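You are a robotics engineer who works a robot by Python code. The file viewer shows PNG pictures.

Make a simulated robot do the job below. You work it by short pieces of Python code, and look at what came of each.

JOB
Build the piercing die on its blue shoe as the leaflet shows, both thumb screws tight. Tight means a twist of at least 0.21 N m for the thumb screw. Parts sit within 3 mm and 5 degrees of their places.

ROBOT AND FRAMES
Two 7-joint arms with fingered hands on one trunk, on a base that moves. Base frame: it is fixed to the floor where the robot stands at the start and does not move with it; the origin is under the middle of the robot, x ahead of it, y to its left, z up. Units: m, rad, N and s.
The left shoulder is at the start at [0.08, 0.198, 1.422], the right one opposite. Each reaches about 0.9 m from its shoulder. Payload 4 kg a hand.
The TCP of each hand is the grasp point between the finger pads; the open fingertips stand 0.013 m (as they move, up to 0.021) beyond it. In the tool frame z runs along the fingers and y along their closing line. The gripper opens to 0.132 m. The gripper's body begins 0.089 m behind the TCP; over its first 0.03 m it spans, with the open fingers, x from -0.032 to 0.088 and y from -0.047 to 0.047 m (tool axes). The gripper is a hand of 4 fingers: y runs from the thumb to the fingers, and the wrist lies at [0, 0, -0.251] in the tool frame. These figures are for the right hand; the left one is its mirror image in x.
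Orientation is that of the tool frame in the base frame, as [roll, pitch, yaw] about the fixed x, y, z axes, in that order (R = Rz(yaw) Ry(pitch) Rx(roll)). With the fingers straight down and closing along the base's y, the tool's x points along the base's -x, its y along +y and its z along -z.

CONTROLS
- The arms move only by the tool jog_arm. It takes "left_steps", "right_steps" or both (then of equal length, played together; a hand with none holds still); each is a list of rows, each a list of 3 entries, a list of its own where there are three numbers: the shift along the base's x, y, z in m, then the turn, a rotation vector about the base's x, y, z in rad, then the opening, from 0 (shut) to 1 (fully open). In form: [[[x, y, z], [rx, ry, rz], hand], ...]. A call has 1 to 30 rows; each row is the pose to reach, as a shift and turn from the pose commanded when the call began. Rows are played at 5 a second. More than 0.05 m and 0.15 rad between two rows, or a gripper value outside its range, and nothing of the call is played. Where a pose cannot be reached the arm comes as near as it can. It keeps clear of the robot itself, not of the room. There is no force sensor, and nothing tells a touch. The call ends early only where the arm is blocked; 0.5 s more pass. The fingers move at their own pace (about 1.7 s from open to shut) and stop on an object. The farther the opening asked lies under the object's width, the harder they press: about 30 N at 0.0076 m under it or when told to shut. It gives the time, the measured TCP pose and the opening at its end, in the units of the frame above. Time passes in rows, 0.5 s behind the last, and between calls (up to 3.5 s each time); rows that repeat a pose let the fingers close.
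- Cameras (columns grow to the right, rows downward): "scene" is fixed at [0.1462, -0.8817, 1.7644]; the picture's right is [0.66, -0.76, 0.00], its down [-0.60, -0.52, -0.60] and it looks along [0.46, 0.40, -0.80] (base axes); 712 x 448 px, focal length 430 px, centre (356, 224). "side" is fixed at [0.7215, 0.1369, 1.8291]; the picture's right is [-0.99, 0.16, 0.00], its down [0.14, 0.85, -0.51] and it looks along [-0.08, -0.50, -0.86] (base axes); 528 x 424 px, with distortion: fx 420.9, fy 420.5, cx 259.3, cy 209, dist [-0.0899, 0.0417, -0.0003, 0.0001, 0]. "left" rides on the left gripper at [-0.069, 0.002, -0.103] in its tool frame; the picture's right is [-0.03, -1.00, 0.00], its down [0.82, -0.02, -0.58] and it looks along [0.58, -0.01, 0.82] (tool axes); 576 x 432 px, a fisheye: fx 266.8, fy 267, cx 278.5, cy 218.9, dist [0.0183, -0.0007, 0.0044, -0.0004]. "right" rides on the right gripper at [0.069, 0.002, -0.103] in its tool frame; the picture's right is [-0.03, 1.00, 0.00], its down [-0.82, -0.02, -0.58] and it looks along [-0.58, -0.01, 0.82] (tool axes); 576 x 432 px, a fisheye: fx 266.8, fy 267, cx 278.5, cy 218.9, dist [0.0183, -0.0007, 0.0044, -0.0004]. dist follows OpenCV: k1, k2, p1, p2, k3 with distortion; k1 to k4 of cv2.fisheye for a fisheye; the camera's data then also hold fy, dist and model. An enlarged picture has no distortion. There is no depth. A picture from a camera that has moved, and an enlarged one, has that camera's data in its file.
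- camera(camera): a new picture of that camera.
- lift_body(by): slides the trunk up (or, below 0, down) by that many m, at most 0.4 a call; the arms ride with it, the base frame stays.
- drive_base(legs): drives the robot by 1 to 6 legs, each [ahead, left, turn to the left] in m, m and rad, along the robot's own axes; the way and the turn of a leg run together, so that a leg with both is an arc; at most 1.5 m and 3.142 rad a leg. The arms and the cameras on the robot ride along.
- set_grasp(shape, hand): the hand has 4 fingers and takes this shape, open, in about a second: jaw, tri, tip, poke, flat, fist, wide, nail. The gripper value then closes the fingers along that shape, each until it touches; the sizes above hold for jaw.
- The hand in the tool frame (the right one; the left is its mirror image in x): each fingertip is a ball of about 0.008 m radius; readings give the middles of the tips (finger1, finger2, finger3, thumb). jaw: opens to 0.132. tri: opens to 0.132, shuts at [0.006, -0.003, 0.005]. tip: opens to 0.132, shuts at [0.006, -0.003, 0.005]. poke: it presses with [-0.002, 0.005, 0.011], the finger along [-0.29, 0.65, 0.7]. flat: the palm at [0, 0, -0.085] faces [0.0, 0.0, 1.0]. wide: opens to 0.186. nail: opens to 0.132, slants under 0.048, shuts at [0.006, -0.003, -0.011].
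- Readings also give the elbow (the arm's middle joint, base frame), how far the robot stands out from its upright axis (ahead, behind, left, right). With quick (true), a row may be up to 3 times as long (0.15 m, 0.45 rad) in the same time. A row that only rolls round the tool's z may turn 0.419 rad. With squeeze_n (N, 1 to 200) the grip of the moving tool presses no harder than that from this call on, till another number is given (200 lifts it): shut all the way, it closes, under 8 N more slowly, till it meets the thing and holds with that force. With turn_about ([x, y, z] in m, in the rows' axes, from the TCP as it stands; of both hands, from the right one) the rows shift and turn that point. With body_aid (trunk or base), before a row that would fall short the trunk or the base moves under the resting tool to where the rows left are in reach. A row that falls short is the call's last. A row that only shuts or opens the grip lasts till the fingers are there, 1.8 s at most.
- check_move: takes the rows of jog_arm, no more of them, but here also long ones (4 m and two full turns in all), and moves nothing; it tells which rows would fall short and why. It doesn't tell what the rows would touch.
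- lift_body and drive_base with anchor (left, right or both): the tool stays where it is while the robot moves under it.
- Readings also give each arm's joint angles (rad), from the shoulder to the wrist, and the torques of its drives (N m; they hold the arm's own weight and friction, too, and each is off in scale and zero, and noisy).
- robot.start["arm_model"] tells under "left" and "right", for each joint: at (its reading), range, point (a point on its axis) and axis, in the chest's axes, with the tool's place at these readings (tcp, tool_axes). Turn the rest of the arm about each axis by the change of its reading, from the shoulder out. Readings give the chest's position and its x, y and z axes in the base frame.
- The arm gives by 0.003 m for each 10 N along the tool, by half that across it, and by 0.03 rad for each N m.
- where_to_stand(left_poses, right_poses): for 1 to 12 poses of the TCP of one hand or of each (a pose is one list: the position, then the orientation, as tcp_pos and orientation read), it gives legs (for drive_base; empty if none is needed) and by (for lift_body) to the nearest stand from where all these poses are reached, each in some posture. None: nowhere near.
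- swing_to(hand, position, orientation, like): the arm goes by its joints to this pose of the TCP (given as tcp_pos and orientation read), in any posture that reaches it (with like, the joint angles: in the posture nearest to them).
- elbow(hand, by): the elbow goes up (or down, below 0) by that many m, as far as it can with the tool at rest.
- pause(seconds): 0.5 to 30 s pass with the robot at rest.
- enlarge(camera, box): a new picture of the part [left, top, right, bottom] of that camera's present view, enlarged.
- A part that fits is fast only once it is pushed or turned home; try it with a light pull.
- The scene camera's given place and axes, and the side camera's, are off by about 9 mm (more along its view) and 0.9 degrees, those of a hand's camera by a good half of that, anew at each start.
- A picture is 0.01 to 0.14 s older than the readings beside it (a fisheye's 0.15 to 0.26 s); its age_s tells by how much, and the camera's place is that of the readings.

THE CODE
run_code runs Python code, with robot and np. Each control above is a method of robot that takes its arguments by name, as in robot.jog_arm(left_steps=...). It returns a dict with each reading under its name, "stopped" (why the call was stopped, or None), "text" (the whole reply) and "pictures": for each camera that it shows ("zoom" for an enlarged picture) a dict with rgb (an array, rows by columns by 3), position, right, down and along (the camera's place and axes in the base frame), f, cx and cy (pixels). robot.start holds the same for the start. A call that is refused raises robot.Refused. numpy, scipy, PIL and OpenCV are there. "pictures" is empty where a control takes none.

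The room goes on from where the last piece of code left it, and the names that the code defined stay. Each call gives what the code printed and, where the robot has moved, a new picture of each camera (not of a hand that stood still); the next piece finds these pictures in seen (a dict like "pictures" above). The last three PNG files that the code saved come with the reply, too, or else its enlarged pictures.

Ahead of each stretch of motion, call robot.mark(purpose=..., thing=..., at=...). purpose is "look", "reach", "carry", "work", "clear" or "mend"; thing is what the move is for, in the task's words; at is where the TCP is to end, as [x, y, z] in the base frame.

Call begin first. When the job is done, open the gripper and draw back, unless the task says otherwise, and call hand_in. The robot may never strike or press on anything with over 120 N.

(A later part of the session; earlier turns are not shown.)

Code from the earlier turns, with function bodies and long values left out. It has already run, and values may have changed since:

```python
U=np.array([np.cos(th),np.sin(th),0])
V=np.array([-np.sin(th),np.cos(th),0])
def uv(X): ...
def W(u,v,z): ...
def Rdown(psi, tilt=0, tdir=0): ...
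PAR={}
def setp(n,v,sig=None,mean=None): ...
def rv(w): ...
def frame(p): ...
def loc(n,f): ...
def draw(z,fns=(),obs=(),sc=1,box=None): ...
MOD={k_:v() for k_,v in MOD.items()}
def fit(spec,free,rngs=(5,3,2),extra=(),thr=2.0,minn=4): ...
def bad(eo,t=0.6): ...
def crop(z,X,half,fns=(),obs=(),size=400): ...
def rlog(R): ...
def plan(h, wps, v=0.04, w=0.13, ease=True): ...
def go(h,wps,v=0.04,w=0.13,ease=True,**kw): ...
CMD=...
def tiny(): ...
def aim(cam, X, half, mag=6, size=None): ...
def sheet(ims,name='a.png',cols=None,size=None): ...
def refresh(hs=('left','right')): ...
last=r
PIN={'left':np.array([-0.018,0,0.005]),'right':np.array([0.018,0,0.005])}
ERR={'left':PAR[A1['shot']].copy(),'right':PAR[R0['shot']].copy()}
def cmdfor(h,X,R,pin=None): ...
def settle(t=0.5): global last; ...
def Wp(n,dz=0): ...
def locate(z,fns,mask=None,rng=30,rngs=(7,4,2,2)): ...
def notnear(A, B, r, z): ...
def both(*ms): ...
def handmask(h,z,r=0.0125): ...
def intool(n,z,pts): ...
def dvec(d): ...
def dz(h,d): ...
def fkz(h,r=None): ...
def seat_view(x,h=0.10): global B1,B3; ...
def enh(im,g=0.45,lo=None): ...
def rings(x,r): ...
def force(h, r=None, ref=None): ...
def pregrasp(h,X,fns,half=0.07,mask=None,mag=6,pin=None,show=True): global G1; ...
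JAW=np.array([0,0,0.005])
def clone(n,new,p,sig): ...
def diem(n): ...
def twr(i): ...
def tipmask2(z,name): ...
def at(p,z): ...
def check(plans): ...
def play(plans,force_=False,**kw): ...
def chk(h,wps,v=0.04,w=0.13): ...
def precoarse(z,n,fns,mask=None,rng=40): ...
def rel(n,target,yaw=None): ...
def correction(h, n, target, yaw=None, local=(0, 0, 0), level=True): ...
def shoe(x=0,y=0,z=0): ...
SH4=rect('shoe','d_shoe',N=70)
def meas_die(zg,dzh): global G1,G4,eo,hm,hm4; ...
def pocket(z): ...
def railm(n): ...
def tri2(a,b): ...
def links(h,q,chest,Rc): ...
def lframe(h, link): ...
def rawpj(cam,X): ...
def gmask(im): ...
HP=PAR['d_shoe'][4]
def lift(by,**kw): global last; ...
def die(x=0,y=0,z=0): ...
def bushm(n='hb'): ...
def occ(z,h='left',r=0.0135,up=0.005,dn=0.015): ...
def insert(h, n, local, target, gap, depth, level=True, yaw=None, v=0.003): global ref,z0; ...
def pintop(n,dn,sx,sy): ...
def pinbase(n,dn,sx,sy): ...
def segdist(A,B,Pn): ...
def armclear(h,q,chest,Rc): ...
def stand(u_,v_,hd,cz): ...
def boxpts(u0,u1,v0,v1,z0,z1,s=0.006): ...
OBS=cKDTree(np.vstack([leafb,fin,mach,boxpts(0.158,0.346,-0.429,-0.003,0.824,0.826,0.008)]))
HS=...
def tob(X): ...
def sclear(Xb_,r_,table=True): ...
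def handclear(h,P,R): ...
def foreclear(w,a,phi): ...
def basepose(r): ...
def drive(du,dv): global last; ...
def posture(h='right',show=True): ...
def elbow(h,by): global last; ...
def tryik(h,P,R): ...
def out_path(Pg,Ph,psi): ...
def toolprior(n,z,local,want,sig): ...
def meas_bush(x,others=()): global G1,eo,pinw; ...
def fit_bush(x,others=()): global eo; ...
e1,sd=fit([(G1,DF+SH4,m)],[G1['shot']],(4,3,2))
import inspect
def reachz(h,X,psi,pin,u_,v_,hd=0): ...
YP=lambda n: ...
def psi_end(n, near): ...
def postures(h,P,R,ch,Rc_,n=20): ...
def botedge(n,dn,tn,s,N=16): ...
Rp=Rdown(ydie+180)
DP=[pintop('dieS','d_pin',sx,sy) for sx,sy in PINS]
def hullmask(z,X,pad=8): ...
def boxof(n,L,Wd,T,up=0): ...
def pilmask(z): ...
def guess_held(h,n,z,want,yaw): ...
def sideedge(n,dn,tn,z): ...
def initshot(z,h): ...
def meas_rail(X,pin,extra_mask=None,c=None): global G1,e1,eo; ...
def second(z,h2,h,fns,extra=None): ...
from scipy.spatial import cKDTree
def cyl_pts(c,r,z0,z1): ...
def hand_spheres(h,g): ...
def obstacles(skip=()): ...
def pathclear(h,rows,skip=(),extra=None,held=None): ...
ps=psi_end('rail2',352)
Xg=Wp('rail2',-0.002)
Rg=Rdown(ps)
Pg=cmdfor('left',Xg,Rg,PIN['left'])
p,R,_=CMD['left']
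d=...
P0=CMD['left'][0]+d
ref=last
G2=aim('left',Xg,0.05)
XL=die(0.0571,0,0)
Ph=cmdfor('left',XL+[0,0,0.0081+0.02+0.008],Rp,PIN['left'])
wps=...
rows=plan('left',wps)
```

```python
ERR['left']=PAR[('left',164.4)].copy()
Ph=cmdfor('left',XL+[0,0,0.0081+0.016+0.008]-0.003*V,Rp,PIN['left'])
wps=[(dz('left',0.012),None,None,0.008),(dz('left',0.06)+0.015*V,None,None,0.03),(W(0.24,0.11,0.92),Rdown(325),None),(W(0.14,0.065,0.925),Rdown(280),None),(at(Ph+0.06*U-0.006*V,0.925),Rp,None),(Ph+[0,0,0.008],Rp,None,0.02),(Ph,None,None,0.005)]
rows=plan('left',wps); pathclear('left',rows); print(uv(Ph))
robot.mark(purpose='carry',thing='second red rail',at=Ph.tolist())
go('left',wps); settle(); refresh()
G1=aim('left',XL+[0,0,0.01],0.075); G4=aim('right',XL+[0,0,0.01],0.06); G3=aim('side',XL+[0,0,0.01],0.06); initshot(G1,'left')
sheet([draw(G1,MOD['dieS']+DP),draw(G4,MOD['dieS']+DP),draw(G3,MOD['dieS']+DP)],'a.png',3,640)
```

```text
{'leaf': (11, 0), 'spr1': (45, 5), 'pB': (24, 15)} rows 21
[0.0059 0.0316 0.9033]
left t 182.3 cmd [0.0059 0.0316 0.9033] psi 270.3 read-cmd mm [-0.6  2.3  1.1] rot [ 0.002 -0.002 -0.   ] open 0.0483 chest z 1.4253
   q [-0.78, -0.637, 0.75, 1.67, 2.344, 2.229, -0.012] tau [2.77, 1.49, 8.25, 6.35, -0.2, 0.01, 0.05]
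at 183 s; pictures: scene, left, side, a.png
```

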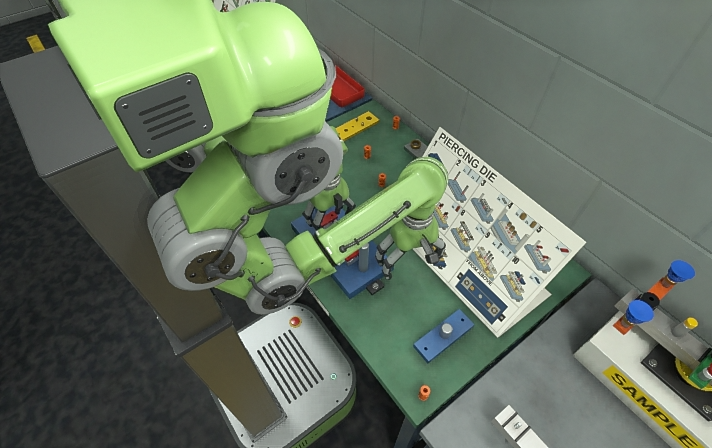

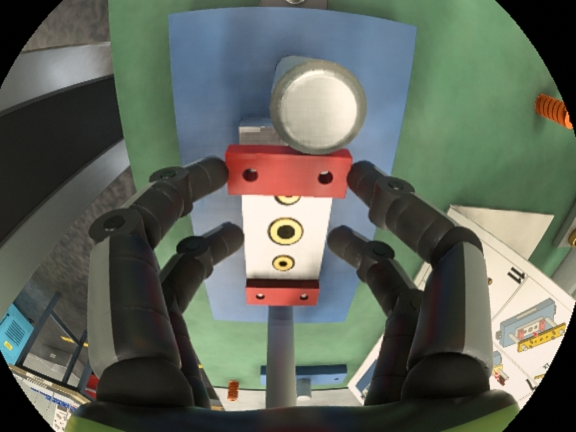

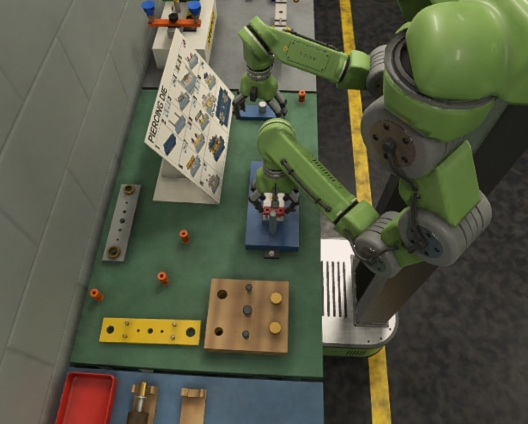

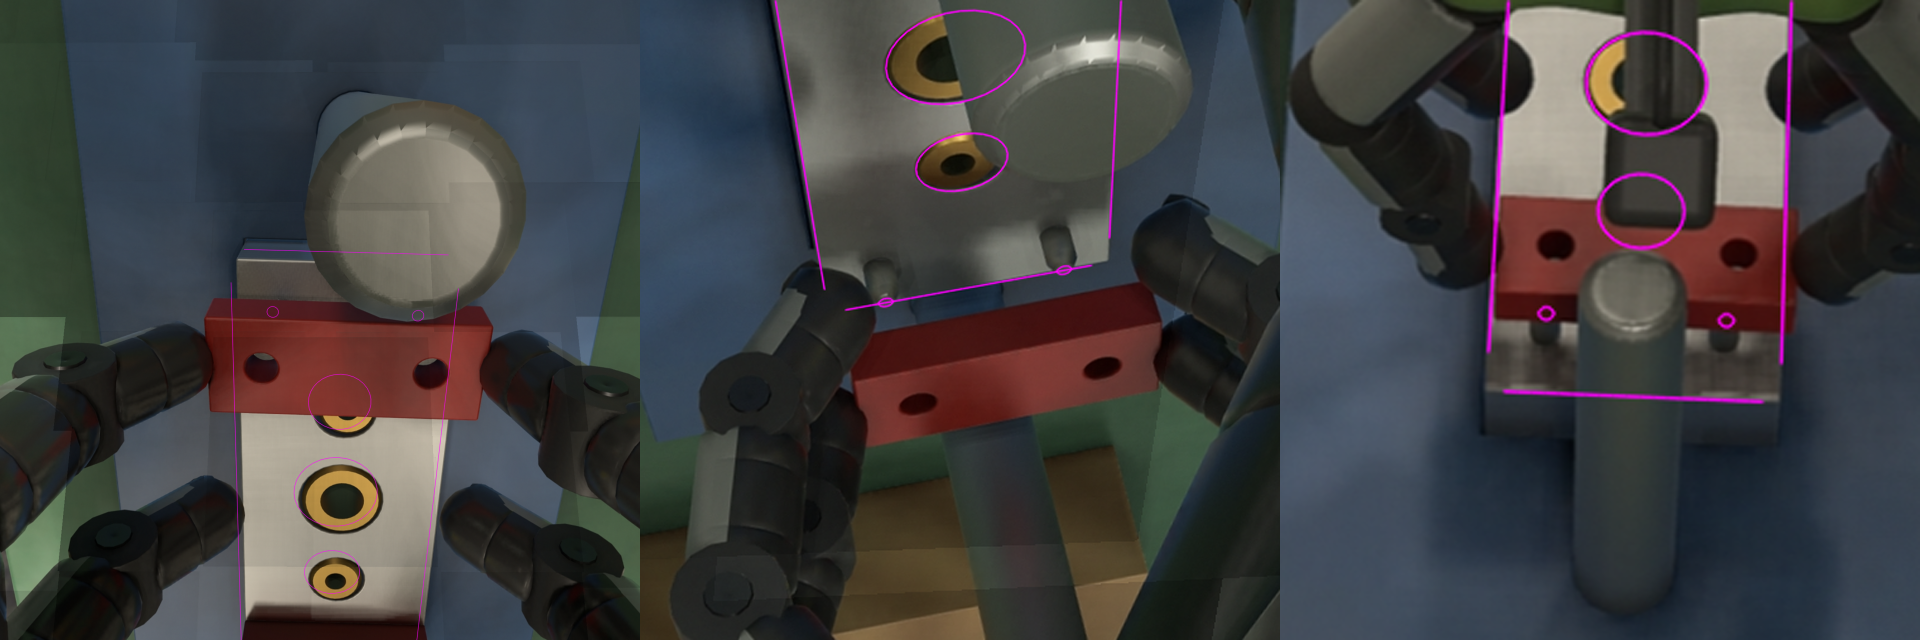

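```python
setp('d_rail',PAR['d_rail'].copy(),[0.0001]*4)
fn=meas_rail(XL,PIN['left'],extra_mask=pilmask,c=XL-0.012*V)
G4=aim('right',shoe(0.0,0,0.01),0.12,mag=5)
e4,m4=second(G4,'right','left',MOD['dieS'][1:]+SH4+DP,both(hullmask(G4,boxof('hr',0.06,0.026,0.012)),hullmask(G4,boxof('railR',0.058,0.024,0.012))))
f4=railm('hr')+[sideedge('hr','d_rail','t_rail',G4)]
m4r=both(handmask('right',G4),handmask('left',G4,0.009),notnear(shoe(-HP,0,0),shoe(-HP,0,0.106),0.0135,G4)); m1r=both(handmask('left',G1,0.009),pilmask(G1))
eo,sd=fit([(G1,fn,m1r),(G4,f4,m4r)],['hr'],(10,6,3,2))
print(bad(eo),intool('hr',G1,[[0,0,0]])); rel('hr',XL,PAR['dieS'][3]-np.pi/2)
sheet([crop(G1,Wp('hr',-0.01),0.05,fn+MOD['dieS'],eo+e1,size=900),crop(G4,Wp('hr',-0.01),0.05,f4+MOD['dieS']+DP,eo+e4,size=900)],'a.png',2,900)
```

```text
locate ('left', 182.3) [-4.2 -9.2 -0.8 -2.9  2.1  0.6] sd [0.5 1.1 0.4 0.1 0.  0.1] n 114 med 0.59 coarse [13 13]
[0.04 0.06 0.13 2.08 3.02 4.22] [('left4', 0.6), ('left5', 0.8)] in tool [[-0.0176  0.0004  0.0059]]
hr - target mm [-2.11 -1.08 31.44] yaw -0.0072 tilt [ 0.0723 -0.005 ]
locate ('right', 157.4) [-2.9 -2.5 -5.4 -3.2 -3.1  3.7] sd [2.1 2.6 1.  0.3 0.5 0.6] n 99 med 0.18 coarse [1 0]
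[('left5', 0.7), ('right4', 0.6)] [[-0.0176  0.0005  0.0057]]
hr - target mm [-2.22 -1.02 31.57] yaw -0.0037 tilt [ 0.0739 -0.011 ]
at 183 s; pictures: t.png, a.png
```

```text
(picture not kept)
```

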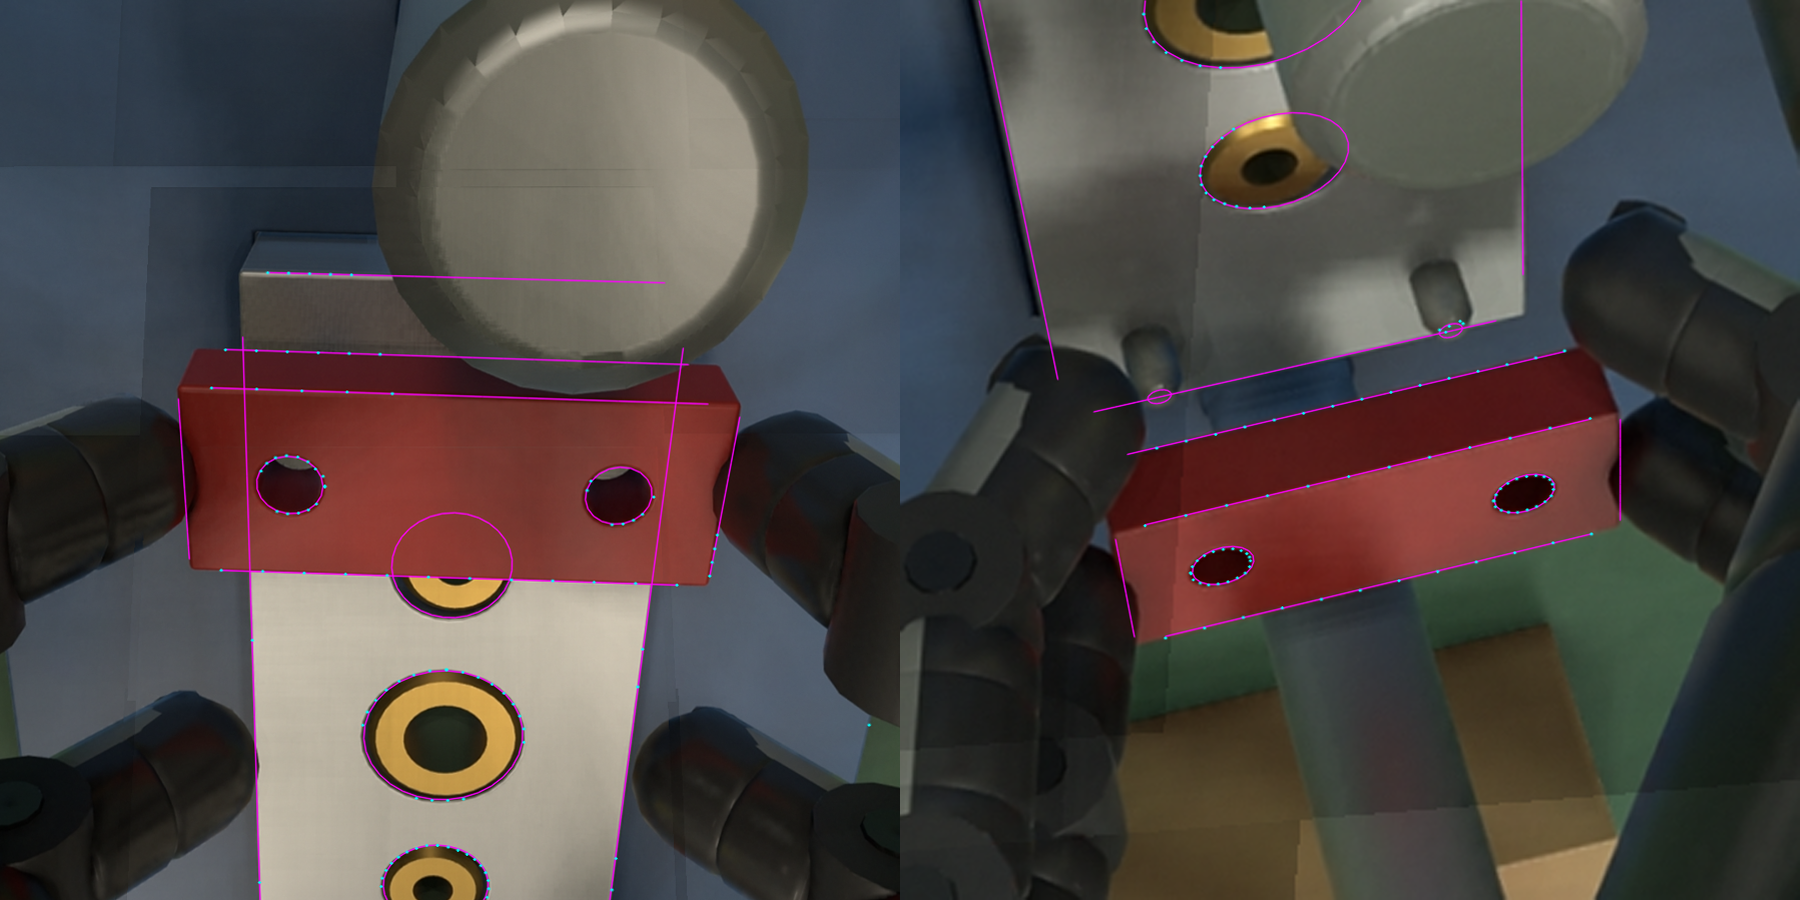

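```python
robot.mark(purpose='carry',thing='second red rail',at=(CMD['left'][0]-[0,0,0.022]).tolist())
insert('left','hr',(0,0,-0.008),XL+[0,0,0.0081+0.0015],0.003,0.0072,level=False,yaw=PAR['dieS'][3]-np.pi/2)
refresh(); G4=aim('right',XL,0.045); G3=aim('side',XL,0.045)
setp('railL',list(uv(XL+[0,0,0.0095]))+[PAR['dieS'][3]-np.pi/2],[0.002,0.002,0.002,0.02])
sheet([draw(G3,railm('railL')+MOD['dieS']),draw(G4,railm('railL')+MOD['dieS'])],'a.png',2,700)
```

```text
left t 185.1 cmd [0.0081 0.0321 0.8821] psi 270.5 read-cmd mm [-0.   0.8  0.1] rot [ 0.002 -0.002 -0.004] open 0.0472 chest z 1.4253
   q [-0.771, -0.6, 0.689, 1.639, 2.395, 2.147, 0.031] tau [2.54, 1.61, 8.82, 6.18, -0.23, -0.19, -0.04]
fk moved [  2.6   0.7 -21.4] cmd dz -21.2 F [-1.   0.9  1.3]
at 185 s; pictures: scene, left, side, a.png
```

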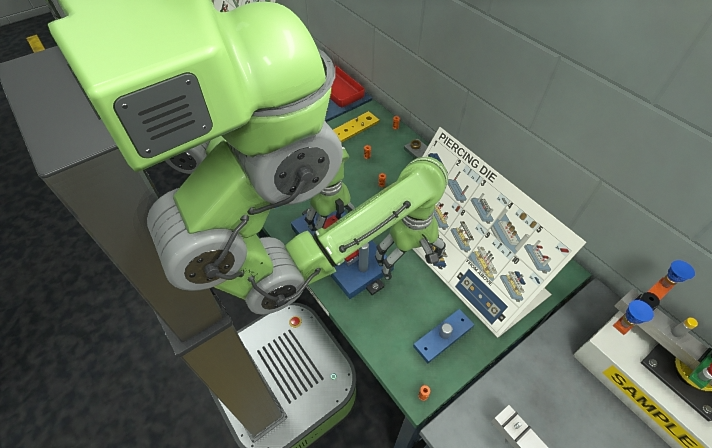

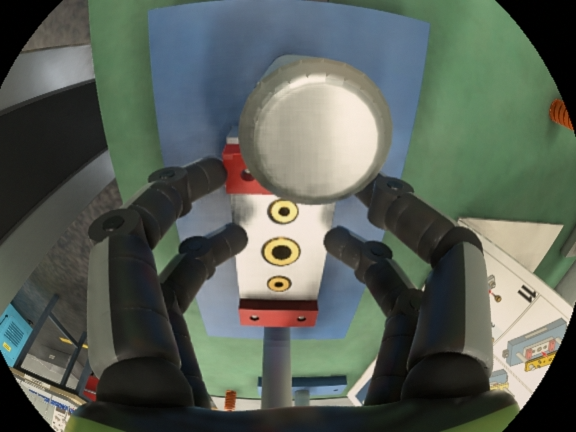

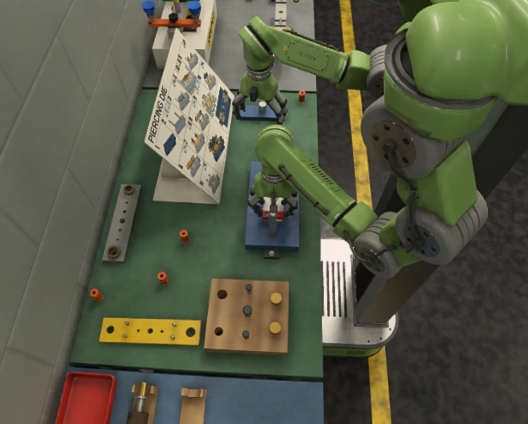

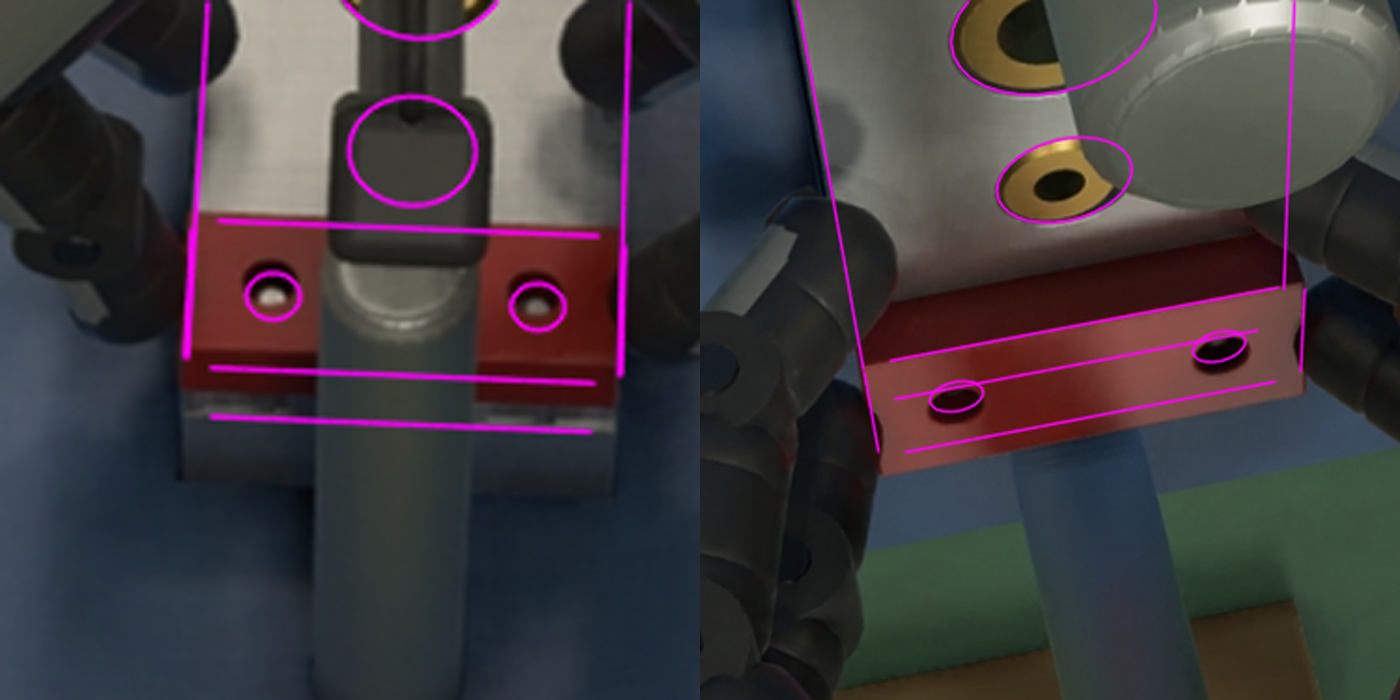

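```python
ps=np.degrees(PAR['yel'][3])+180; Xg=Wp('yel',-0.002); Rg=Rdown(ps); Pg=cmdfor('left',Xg,Rg,JAW)
wps=[(dz('left',0.025)-0.003*V,None,0.068,0.015),(W(0.10,0.03,0.925),None,None),(W(0.19,0.17,0.935),Rdown(235),0.072),(at(Pg-0.01*V-0.01*U,0.905),Rg,None),(Pg+[0,0,0.034],Rg,None,0.015),(Pg+[0,0,0.026],None,None,0.007)]
p,R,_=CMD['left']; robot.mark(purpose='clear',thing='second red rail',at=dz('left',0.025).tolist())
play({'left':[(p,R,0.068)]})
rows=plan('left',wps); pathclear('left',rows)
G4=aim('right',die(),0.08); G3=aim('side',XL,0.045)
sheet([draw(G3,railm('railL')+MOD['dieS']),draw(G4,railm('railL')+railm('railR'))],'a.png',2,700)
```

```text
left t 186.3 cmd [0.0081 0.0321 0.8821] psi 270.5 read-cmd mm [ 0.2  0.7 -0.8] rot [ 0.002 -0.002 -0.004] open 0.0679 chest z 1.4253
   q [-0.771, -0.597, 0.686, 1.637, 2.398, 2.14, 0.035] tau [2.44, 0.95, 8.21, 5.91, -0.25, 0.11, 0.0]
{'leaf': (42, 4), 'spr2': (43, 20), 'pB': (15, 0)} rows 21
at 186 s; pictures: scene, left, side, a.png
```

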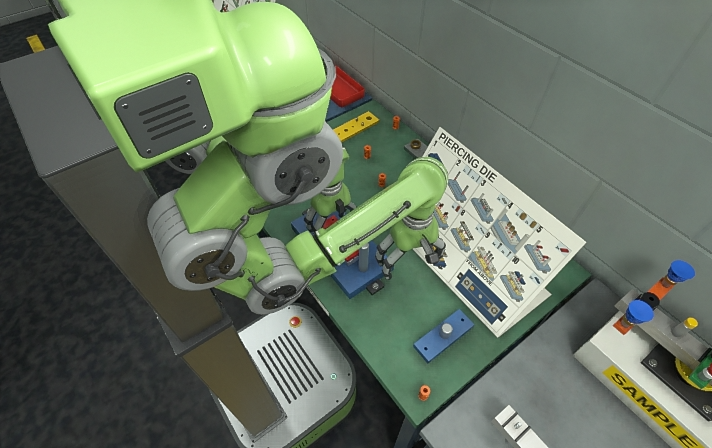

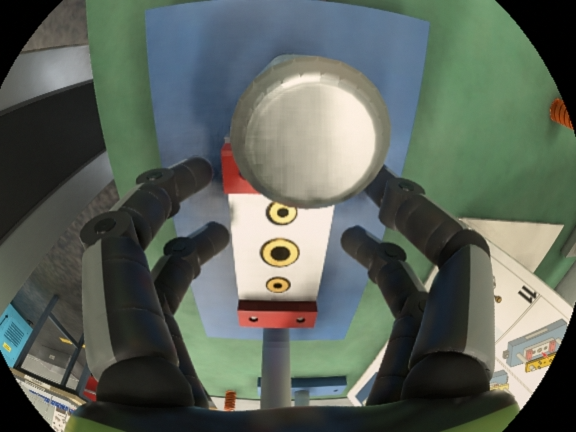

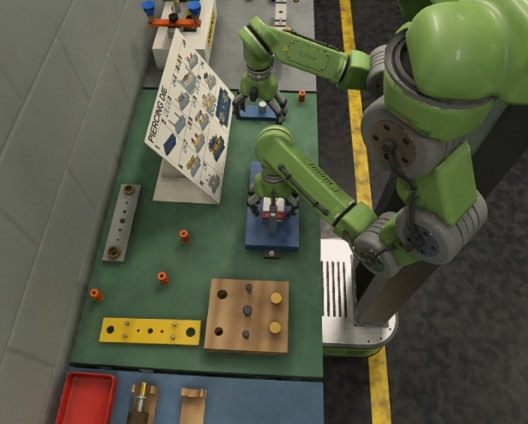

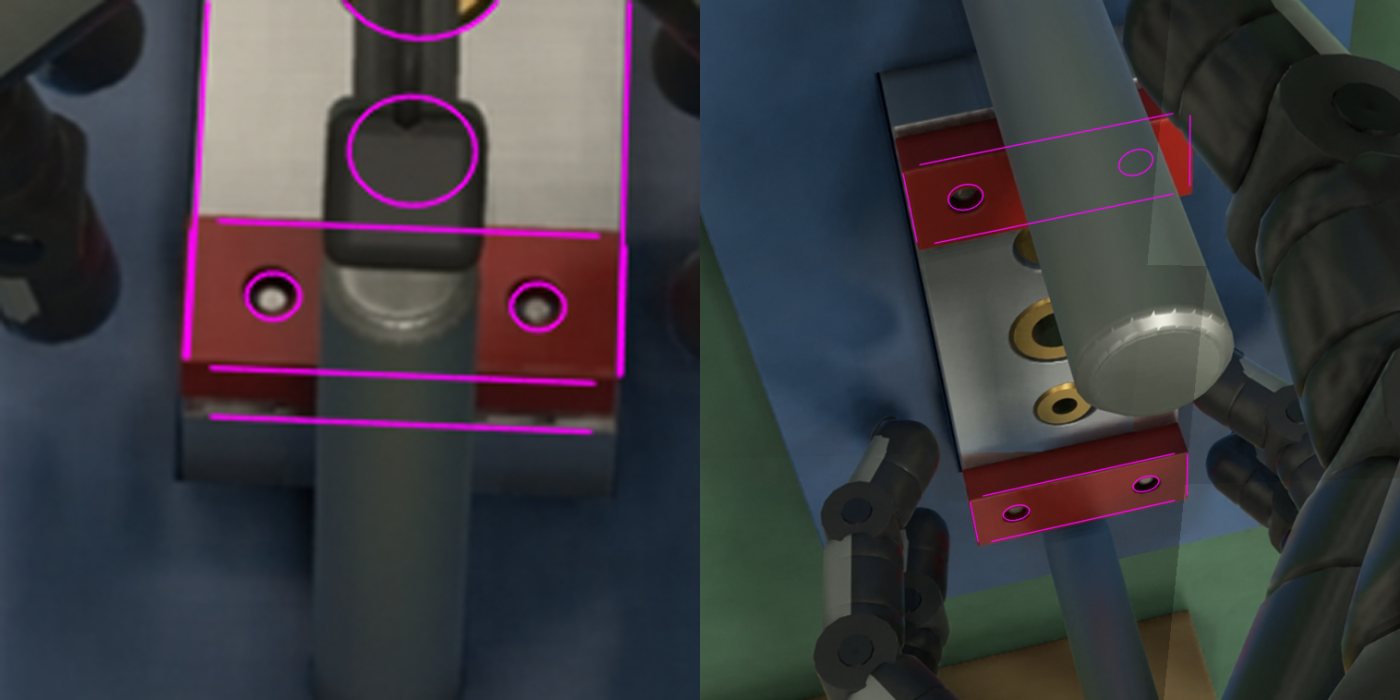

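```python
robot.mark(purpose='reach',thing='yellow stripper plate',at=Pg.tolist())
go('left',wps)
e,d=pregrasp('left',Xg,MOD['yel']+YP('yel'),0.12,mag=4,pin=JAW)
```

```text
left t 191.4 cmd [0.2896 0.3614 0.8594] psi 182.1 read-cmd mm [-0.6  0.1 -1.9] rot [-0.004  0.001 -0.007] open 0.0718 chest z 1.4242
   q [0.3, 0.251, 0.599, 0.618, 2.599, 1.766, -2.389] tau [2.14, 11.25, 12.4, 5.98, -0.26, 0.11, 0.04]
locate ('left', 191.4) [-2.3 -0.2 -4.3 -1.1 -0.4  0.1] sd [1.5 0.6 0.3 0.  0.  0. ] n 267 med 0.54 coarse [-16  12]
target - pinch (tool) mm [ 2.1  2.2 25.5]
at 192 s; pictures: scene, left, side, a.png
```

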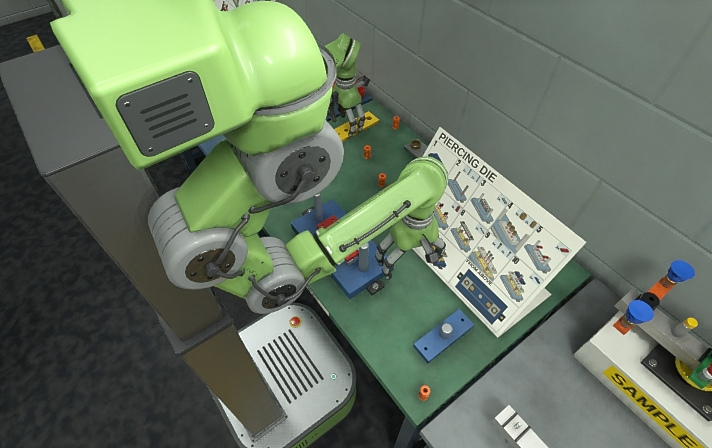

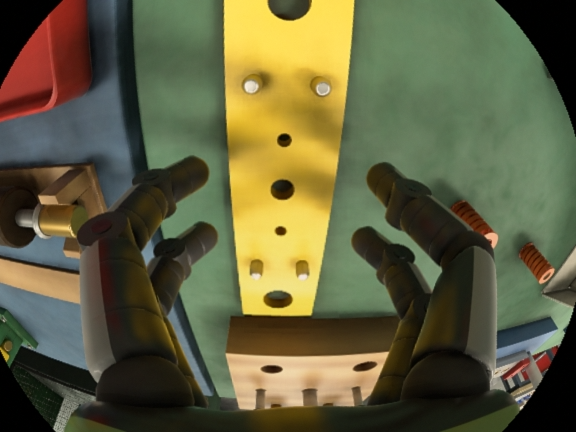

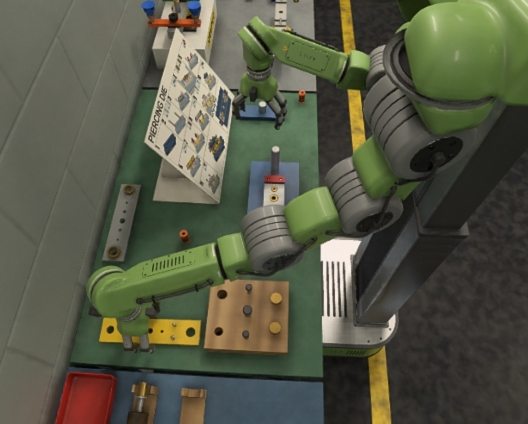

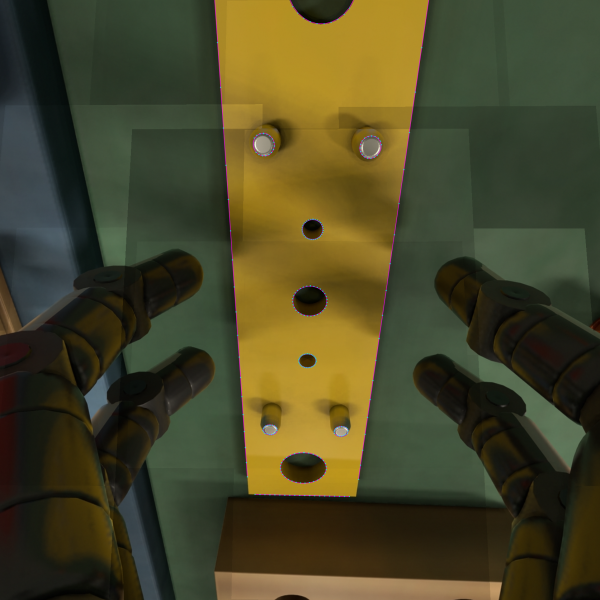

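```python
Gy=G1; dy=d
setp('t_yel',[0.0095],[0.003])
Z=aim('left',Wp('yel'),0.02)
camloc=(Z['position']-Wp('yel'))@frame(PAR['yel'])[1]; a0=np.arctan2(-camloc[1],-camloc[0])
bh=loc('yel',lambda P:np.array([[P['d_yel'][6]*np.cos(a),P['d_yel'][6]*np.sin(a),-P['t_yel'][0]] for a in a0+np.linspace(-0.7,0.7,14)]))
e2,sd=fit([(Z,[bh])],['t_yel'],(20,8,3),thr=0.5); print(PAR['t_yel'])
refresh(['right']); G4=aim('right',shoe(-0.01,0,0.03),0.135,mag=5); G3=aim('side',shoe(0,0,0.06),0.13); G5=aim('scene',shoe(0,0,0.06),0.14)
initshot(G4,'right'); e4=locate(G4,MOD['dieS']+SH4+railm('railL')+railm('railR'),both(handmask('right',G4),pilmask(G4)),rng=30); ERR['right']=PAR[G4['shot']].copy()
setp('pA',list(uv(shoe(-HP,0,0.106)))+[0,0,0],[0.002,0.002,0.002,1e-5,0.01,0.01]); setp('pB',list(uv(shoe(HP,0,0.106)))+[0,0,0],[0.002,0.002,0.002,1e-5,0.01,0.01])
sheet([draw(Z,MOD['yel']+[bh],e2),draw(G4,MOD['pA']+MOD['pB']+SH4),draw(G3,MOD['pA']+MOD['pB']+SH4),draw(G5,MOD['pA']+MOD['pB']+SH4)],'a.png',2,900)
```

```text
[0.0099]
locate ('right', 157.4) [-4.1 -3.4 -8.7 -3.7 -1.8  3.1] sd [0.8 1.3 0.5 0.2 0.1 0.3] n 265 med 0.31 coarse [1 0]
at 192 s; pictures: a.png
```

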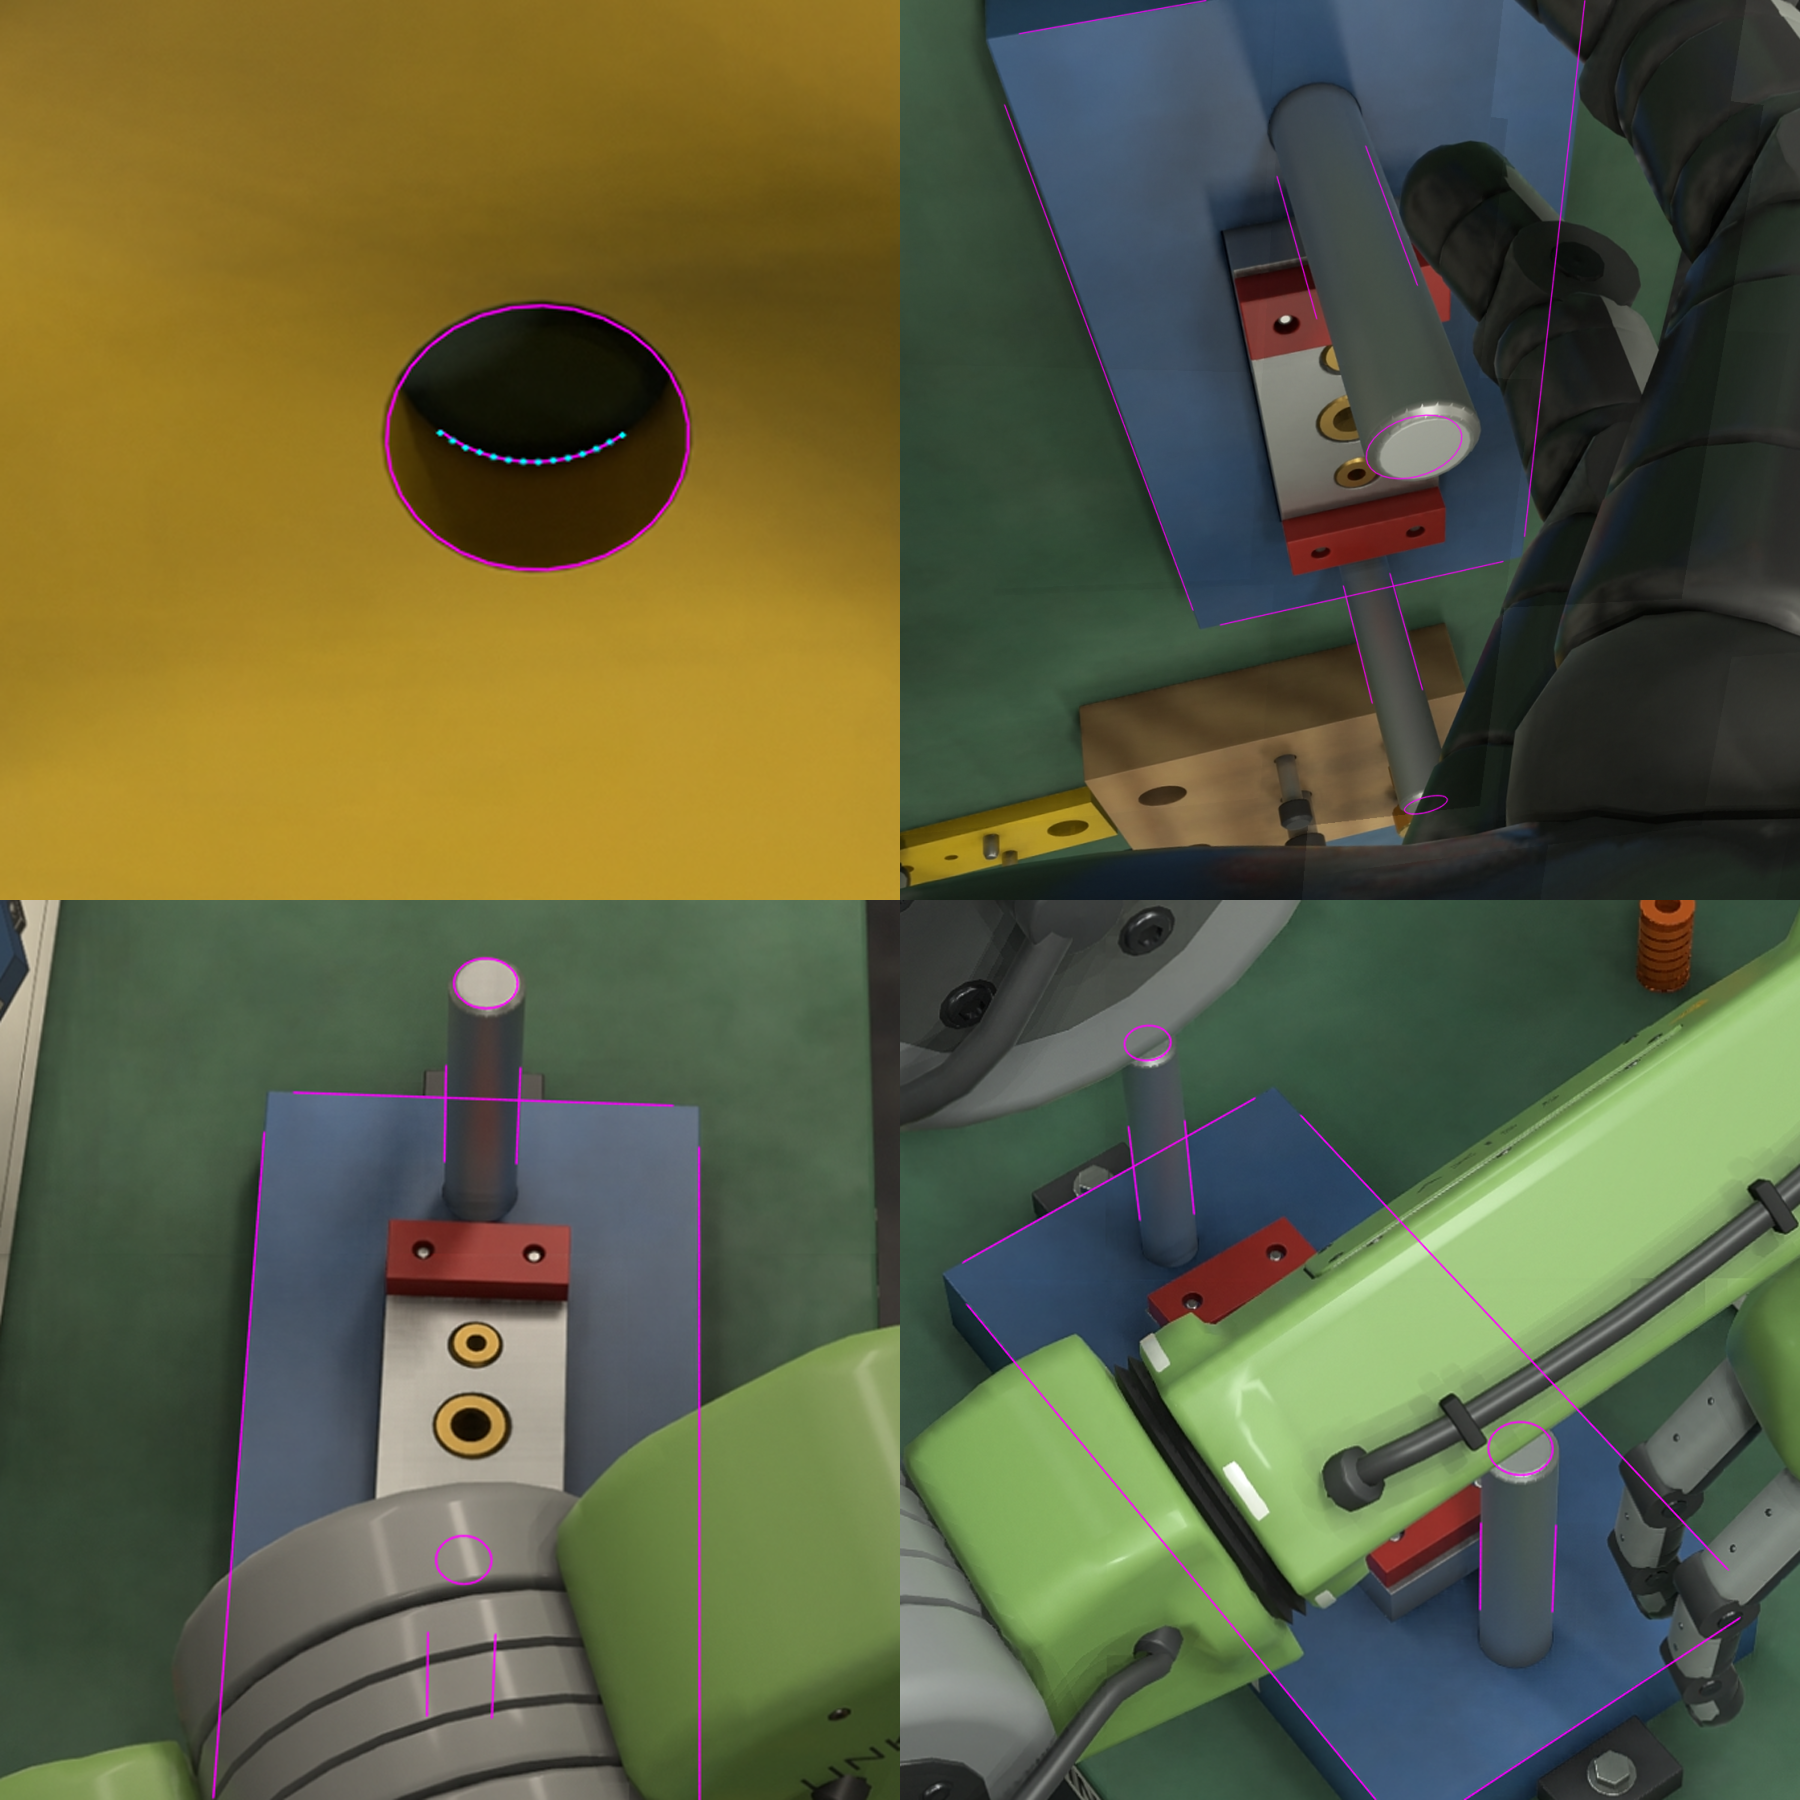

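```python
ERR['left']=PAR[Gy['shot']].copy()
Rg2=rv([0,0,-ERR['left'][2]])@CMD['left'][1]
P0=CMD['left'][0]+dy+[0,0,-0.0003]; ref=last
robot.mark(purpose='reach',thing='yellow stripper plate',at=P0.tolist())
go('left',[(P0+[0,0,0.006],Rg2,0.072,0.012),(P0,None,0.072,0.003)])
print(force('left',ref=ref))
play({'left':[(P0,CMD['left'][1],0.048)]*2},squeeze_n=30)
print(last['left_fingertips'])
robot.mark(purpose='carry',thing='yellow stripper plate',at=shoe(0,0,0.13).tolist())
go('left',[(dz('left',0.006),None,None,0.004),(dz('left',0.03),None,None,0.012)]); print(last['left_fingertips'],force('left',ref=ref))
refresh(['left']); G2=aim('left',Xg+[0,0,0.03],0.06,mag=4); G3=aim('side',Xg+[0,0,0.03],0.13,mag=4); sheet([G2,G3],'a.png',2,700)
```

```text
left t 193.1 cmd [0.2874 0.3635 0.8335] psi 182.3 read-cmd mm [0.6 0.9 0.8] rot [-0.003 -0.002 -0.002] open 0.0717 chest z 1.4243
   q [0.305, 0.304, 0.51, 0.585, 2.639, 1.67, -2.344] tau [1.69, 10.83, 10.76, 5.25, 0.02, 0.02, 0.0]
[-2.2418  0.7091  4.3919]
left t 194.4 cmd [0.2874 0.3635 0.8335] psi 182.3 read-cmd mm [ 1.2 -0.1 -0.2] rot [-0.003  0.    -0.003] open 0.053 chest z 1.4242
   q [0.304, 0.305, 0.508, 0.581, 2.637, 1.67, -2.342] tau [2.8, 11.15, 10.97, 4.85, -0.49, 0.18, 0.02]
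[[-0.0183, 0.0333, 0.004], [0.0183, 0.033, 0.0041], [0.0177, -0.0334, 0.004], [-0.0178, -0.0341, 0.0054]]
left t 195.9 cmd [0.2874 0.3635 0.8635] psi 182.3 read-cmd mm [ 1.1  1.8 -0.4] rot [-0.004  0.001 -0.003] open 0.053 chest z 1.4257
   q [0.307, 0.23, 0.621, 0.634, 2.587, 1.792, -2.4] tau [2.56, 16.37, 17.04, 8.86, -0.12, 0.02, 0.01]
[[-0.0179, 0.0334, 0.0055], [0.0177, 0.034, 0.0048], [0.0178, -0.0341, 0.0048], [-0.0191, -0.0339, 0.0043]] [  0.7751  -0.0866 -10.8846]
at 196 s; pictures: scene, left, side, a.png
```

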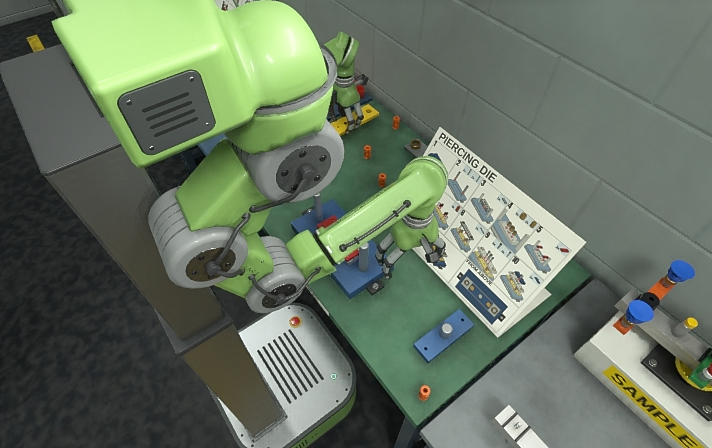

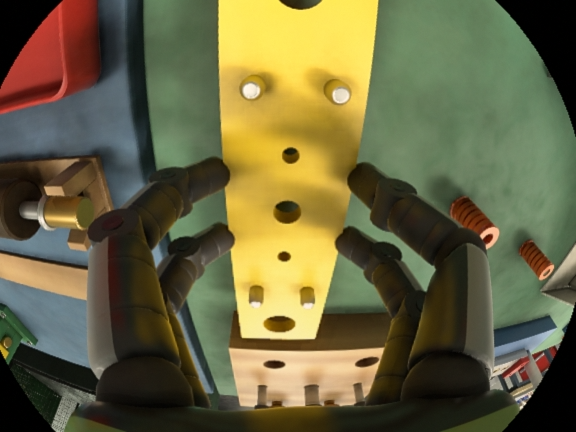

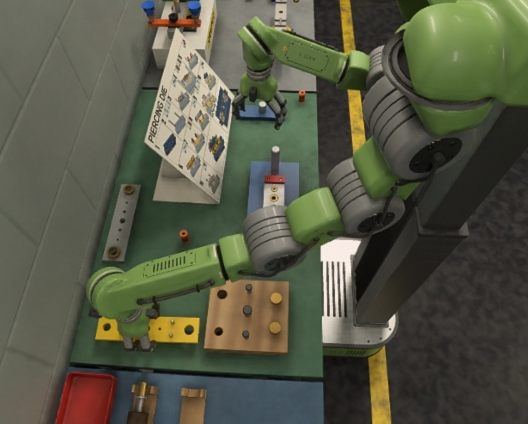

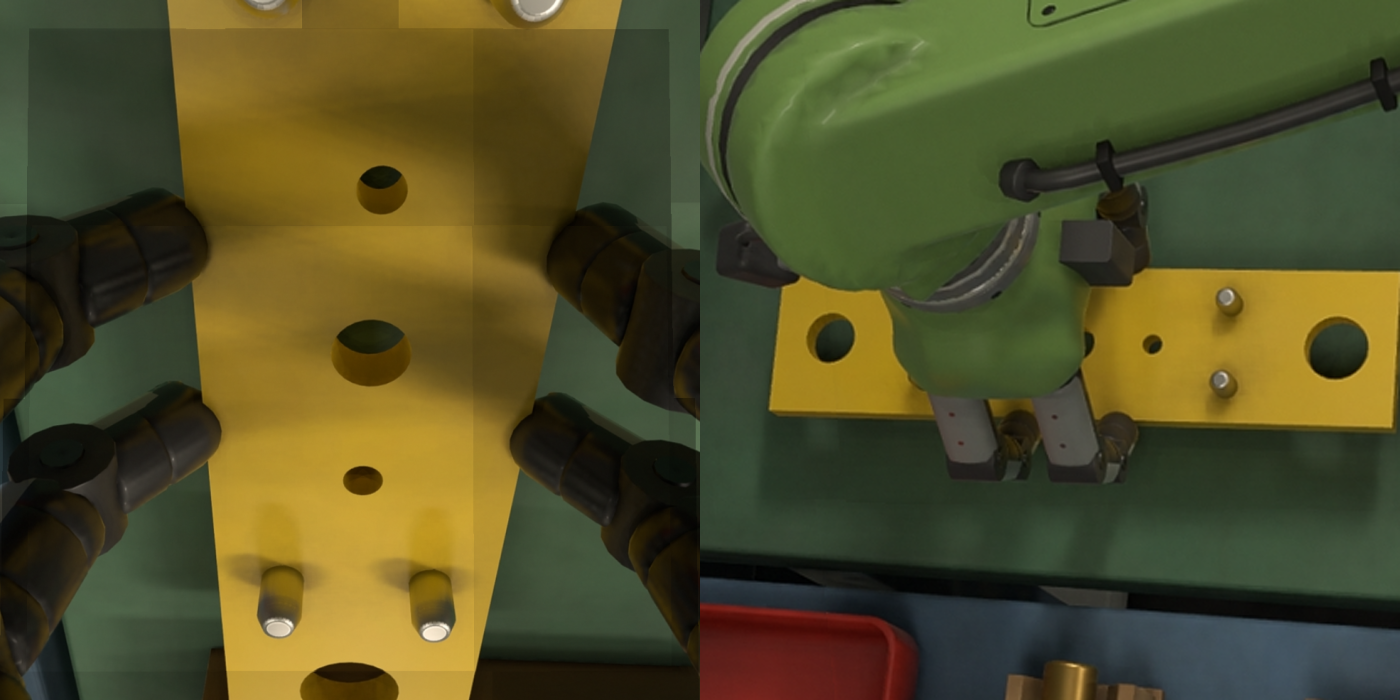

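```python
ysh=np.degrees(PAR['shoe'][3]); Rp=Rdown(ysh+180); ERR['left']=PAR[('left',182.3)].copy()
Ph=cmdfor('left',shoe(0,0,0.106+0.013+0.009),Rp,JAW)
wps=[(W(0.275,0.35,0.93),Rdown(188),None),(W(0.20,0.27,0.995),Rdown(215),None),(W(0.08,0.11,1.0),Rdown(255),None),(at(Ph+0.01*U+0.012*V,0.998),Rp,None),(Ph+[0,0,0.004],Rp,None,0.012),(Ph,None,None,0.004)]
heldp=np.array([[x,y,0.009,0.006] for x in np.linspace(-0.115,0.115,12) for y in(-0.024,0,0.024)])
rows=plan('left',wps,v=0.03,w=0.09); pathclear('left',rows,held=heldp); print(uv(Ph))
robot.mark(purpose='carry',thing='yellow stripper plate',at=Ph.tolist())
go('left',wps,v=0.03,w=0.09); settle(); refresh()
XY=shoe(0,0,0.12)
G1=aim('left',XY+0.03*V,0.13,mag=4); G4=aim('right',XY-0.05*V-[0,0,0.02],0.10,mag=5); G3=aim('side',XY,0.14); G5=aim('scene',XY,0.15); initshot(G1,'left')
sheet([draw(z,SH4+MOD['pA']+MOD['pB']) for z in(G1,G4,G3,G5)],'a.png',2,900)
```

```text
{'pA': (11, 22), 'pB': (11, 22), 'wood': (13, 0)} rows 23
[ 0.0086 -0.0066  0.9829]
left t 201.4 cmd [ 0.0086 -0.0066  0.9829] psi 270.4 read-cmd mm [-0.2  0.4  1.9] rot [-0.002 -0.    -0.005] open 0.0475 chest z 1.4248
   q [-0.866, -0.52, 0.831, 1.724, 1.939, 2.763, -0.337] tau [2.28, 2.58, 9.35, 5.52, -0.27, 0.07, -0.01]
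at 202 s; pictures: scene, left, side, a.png
```

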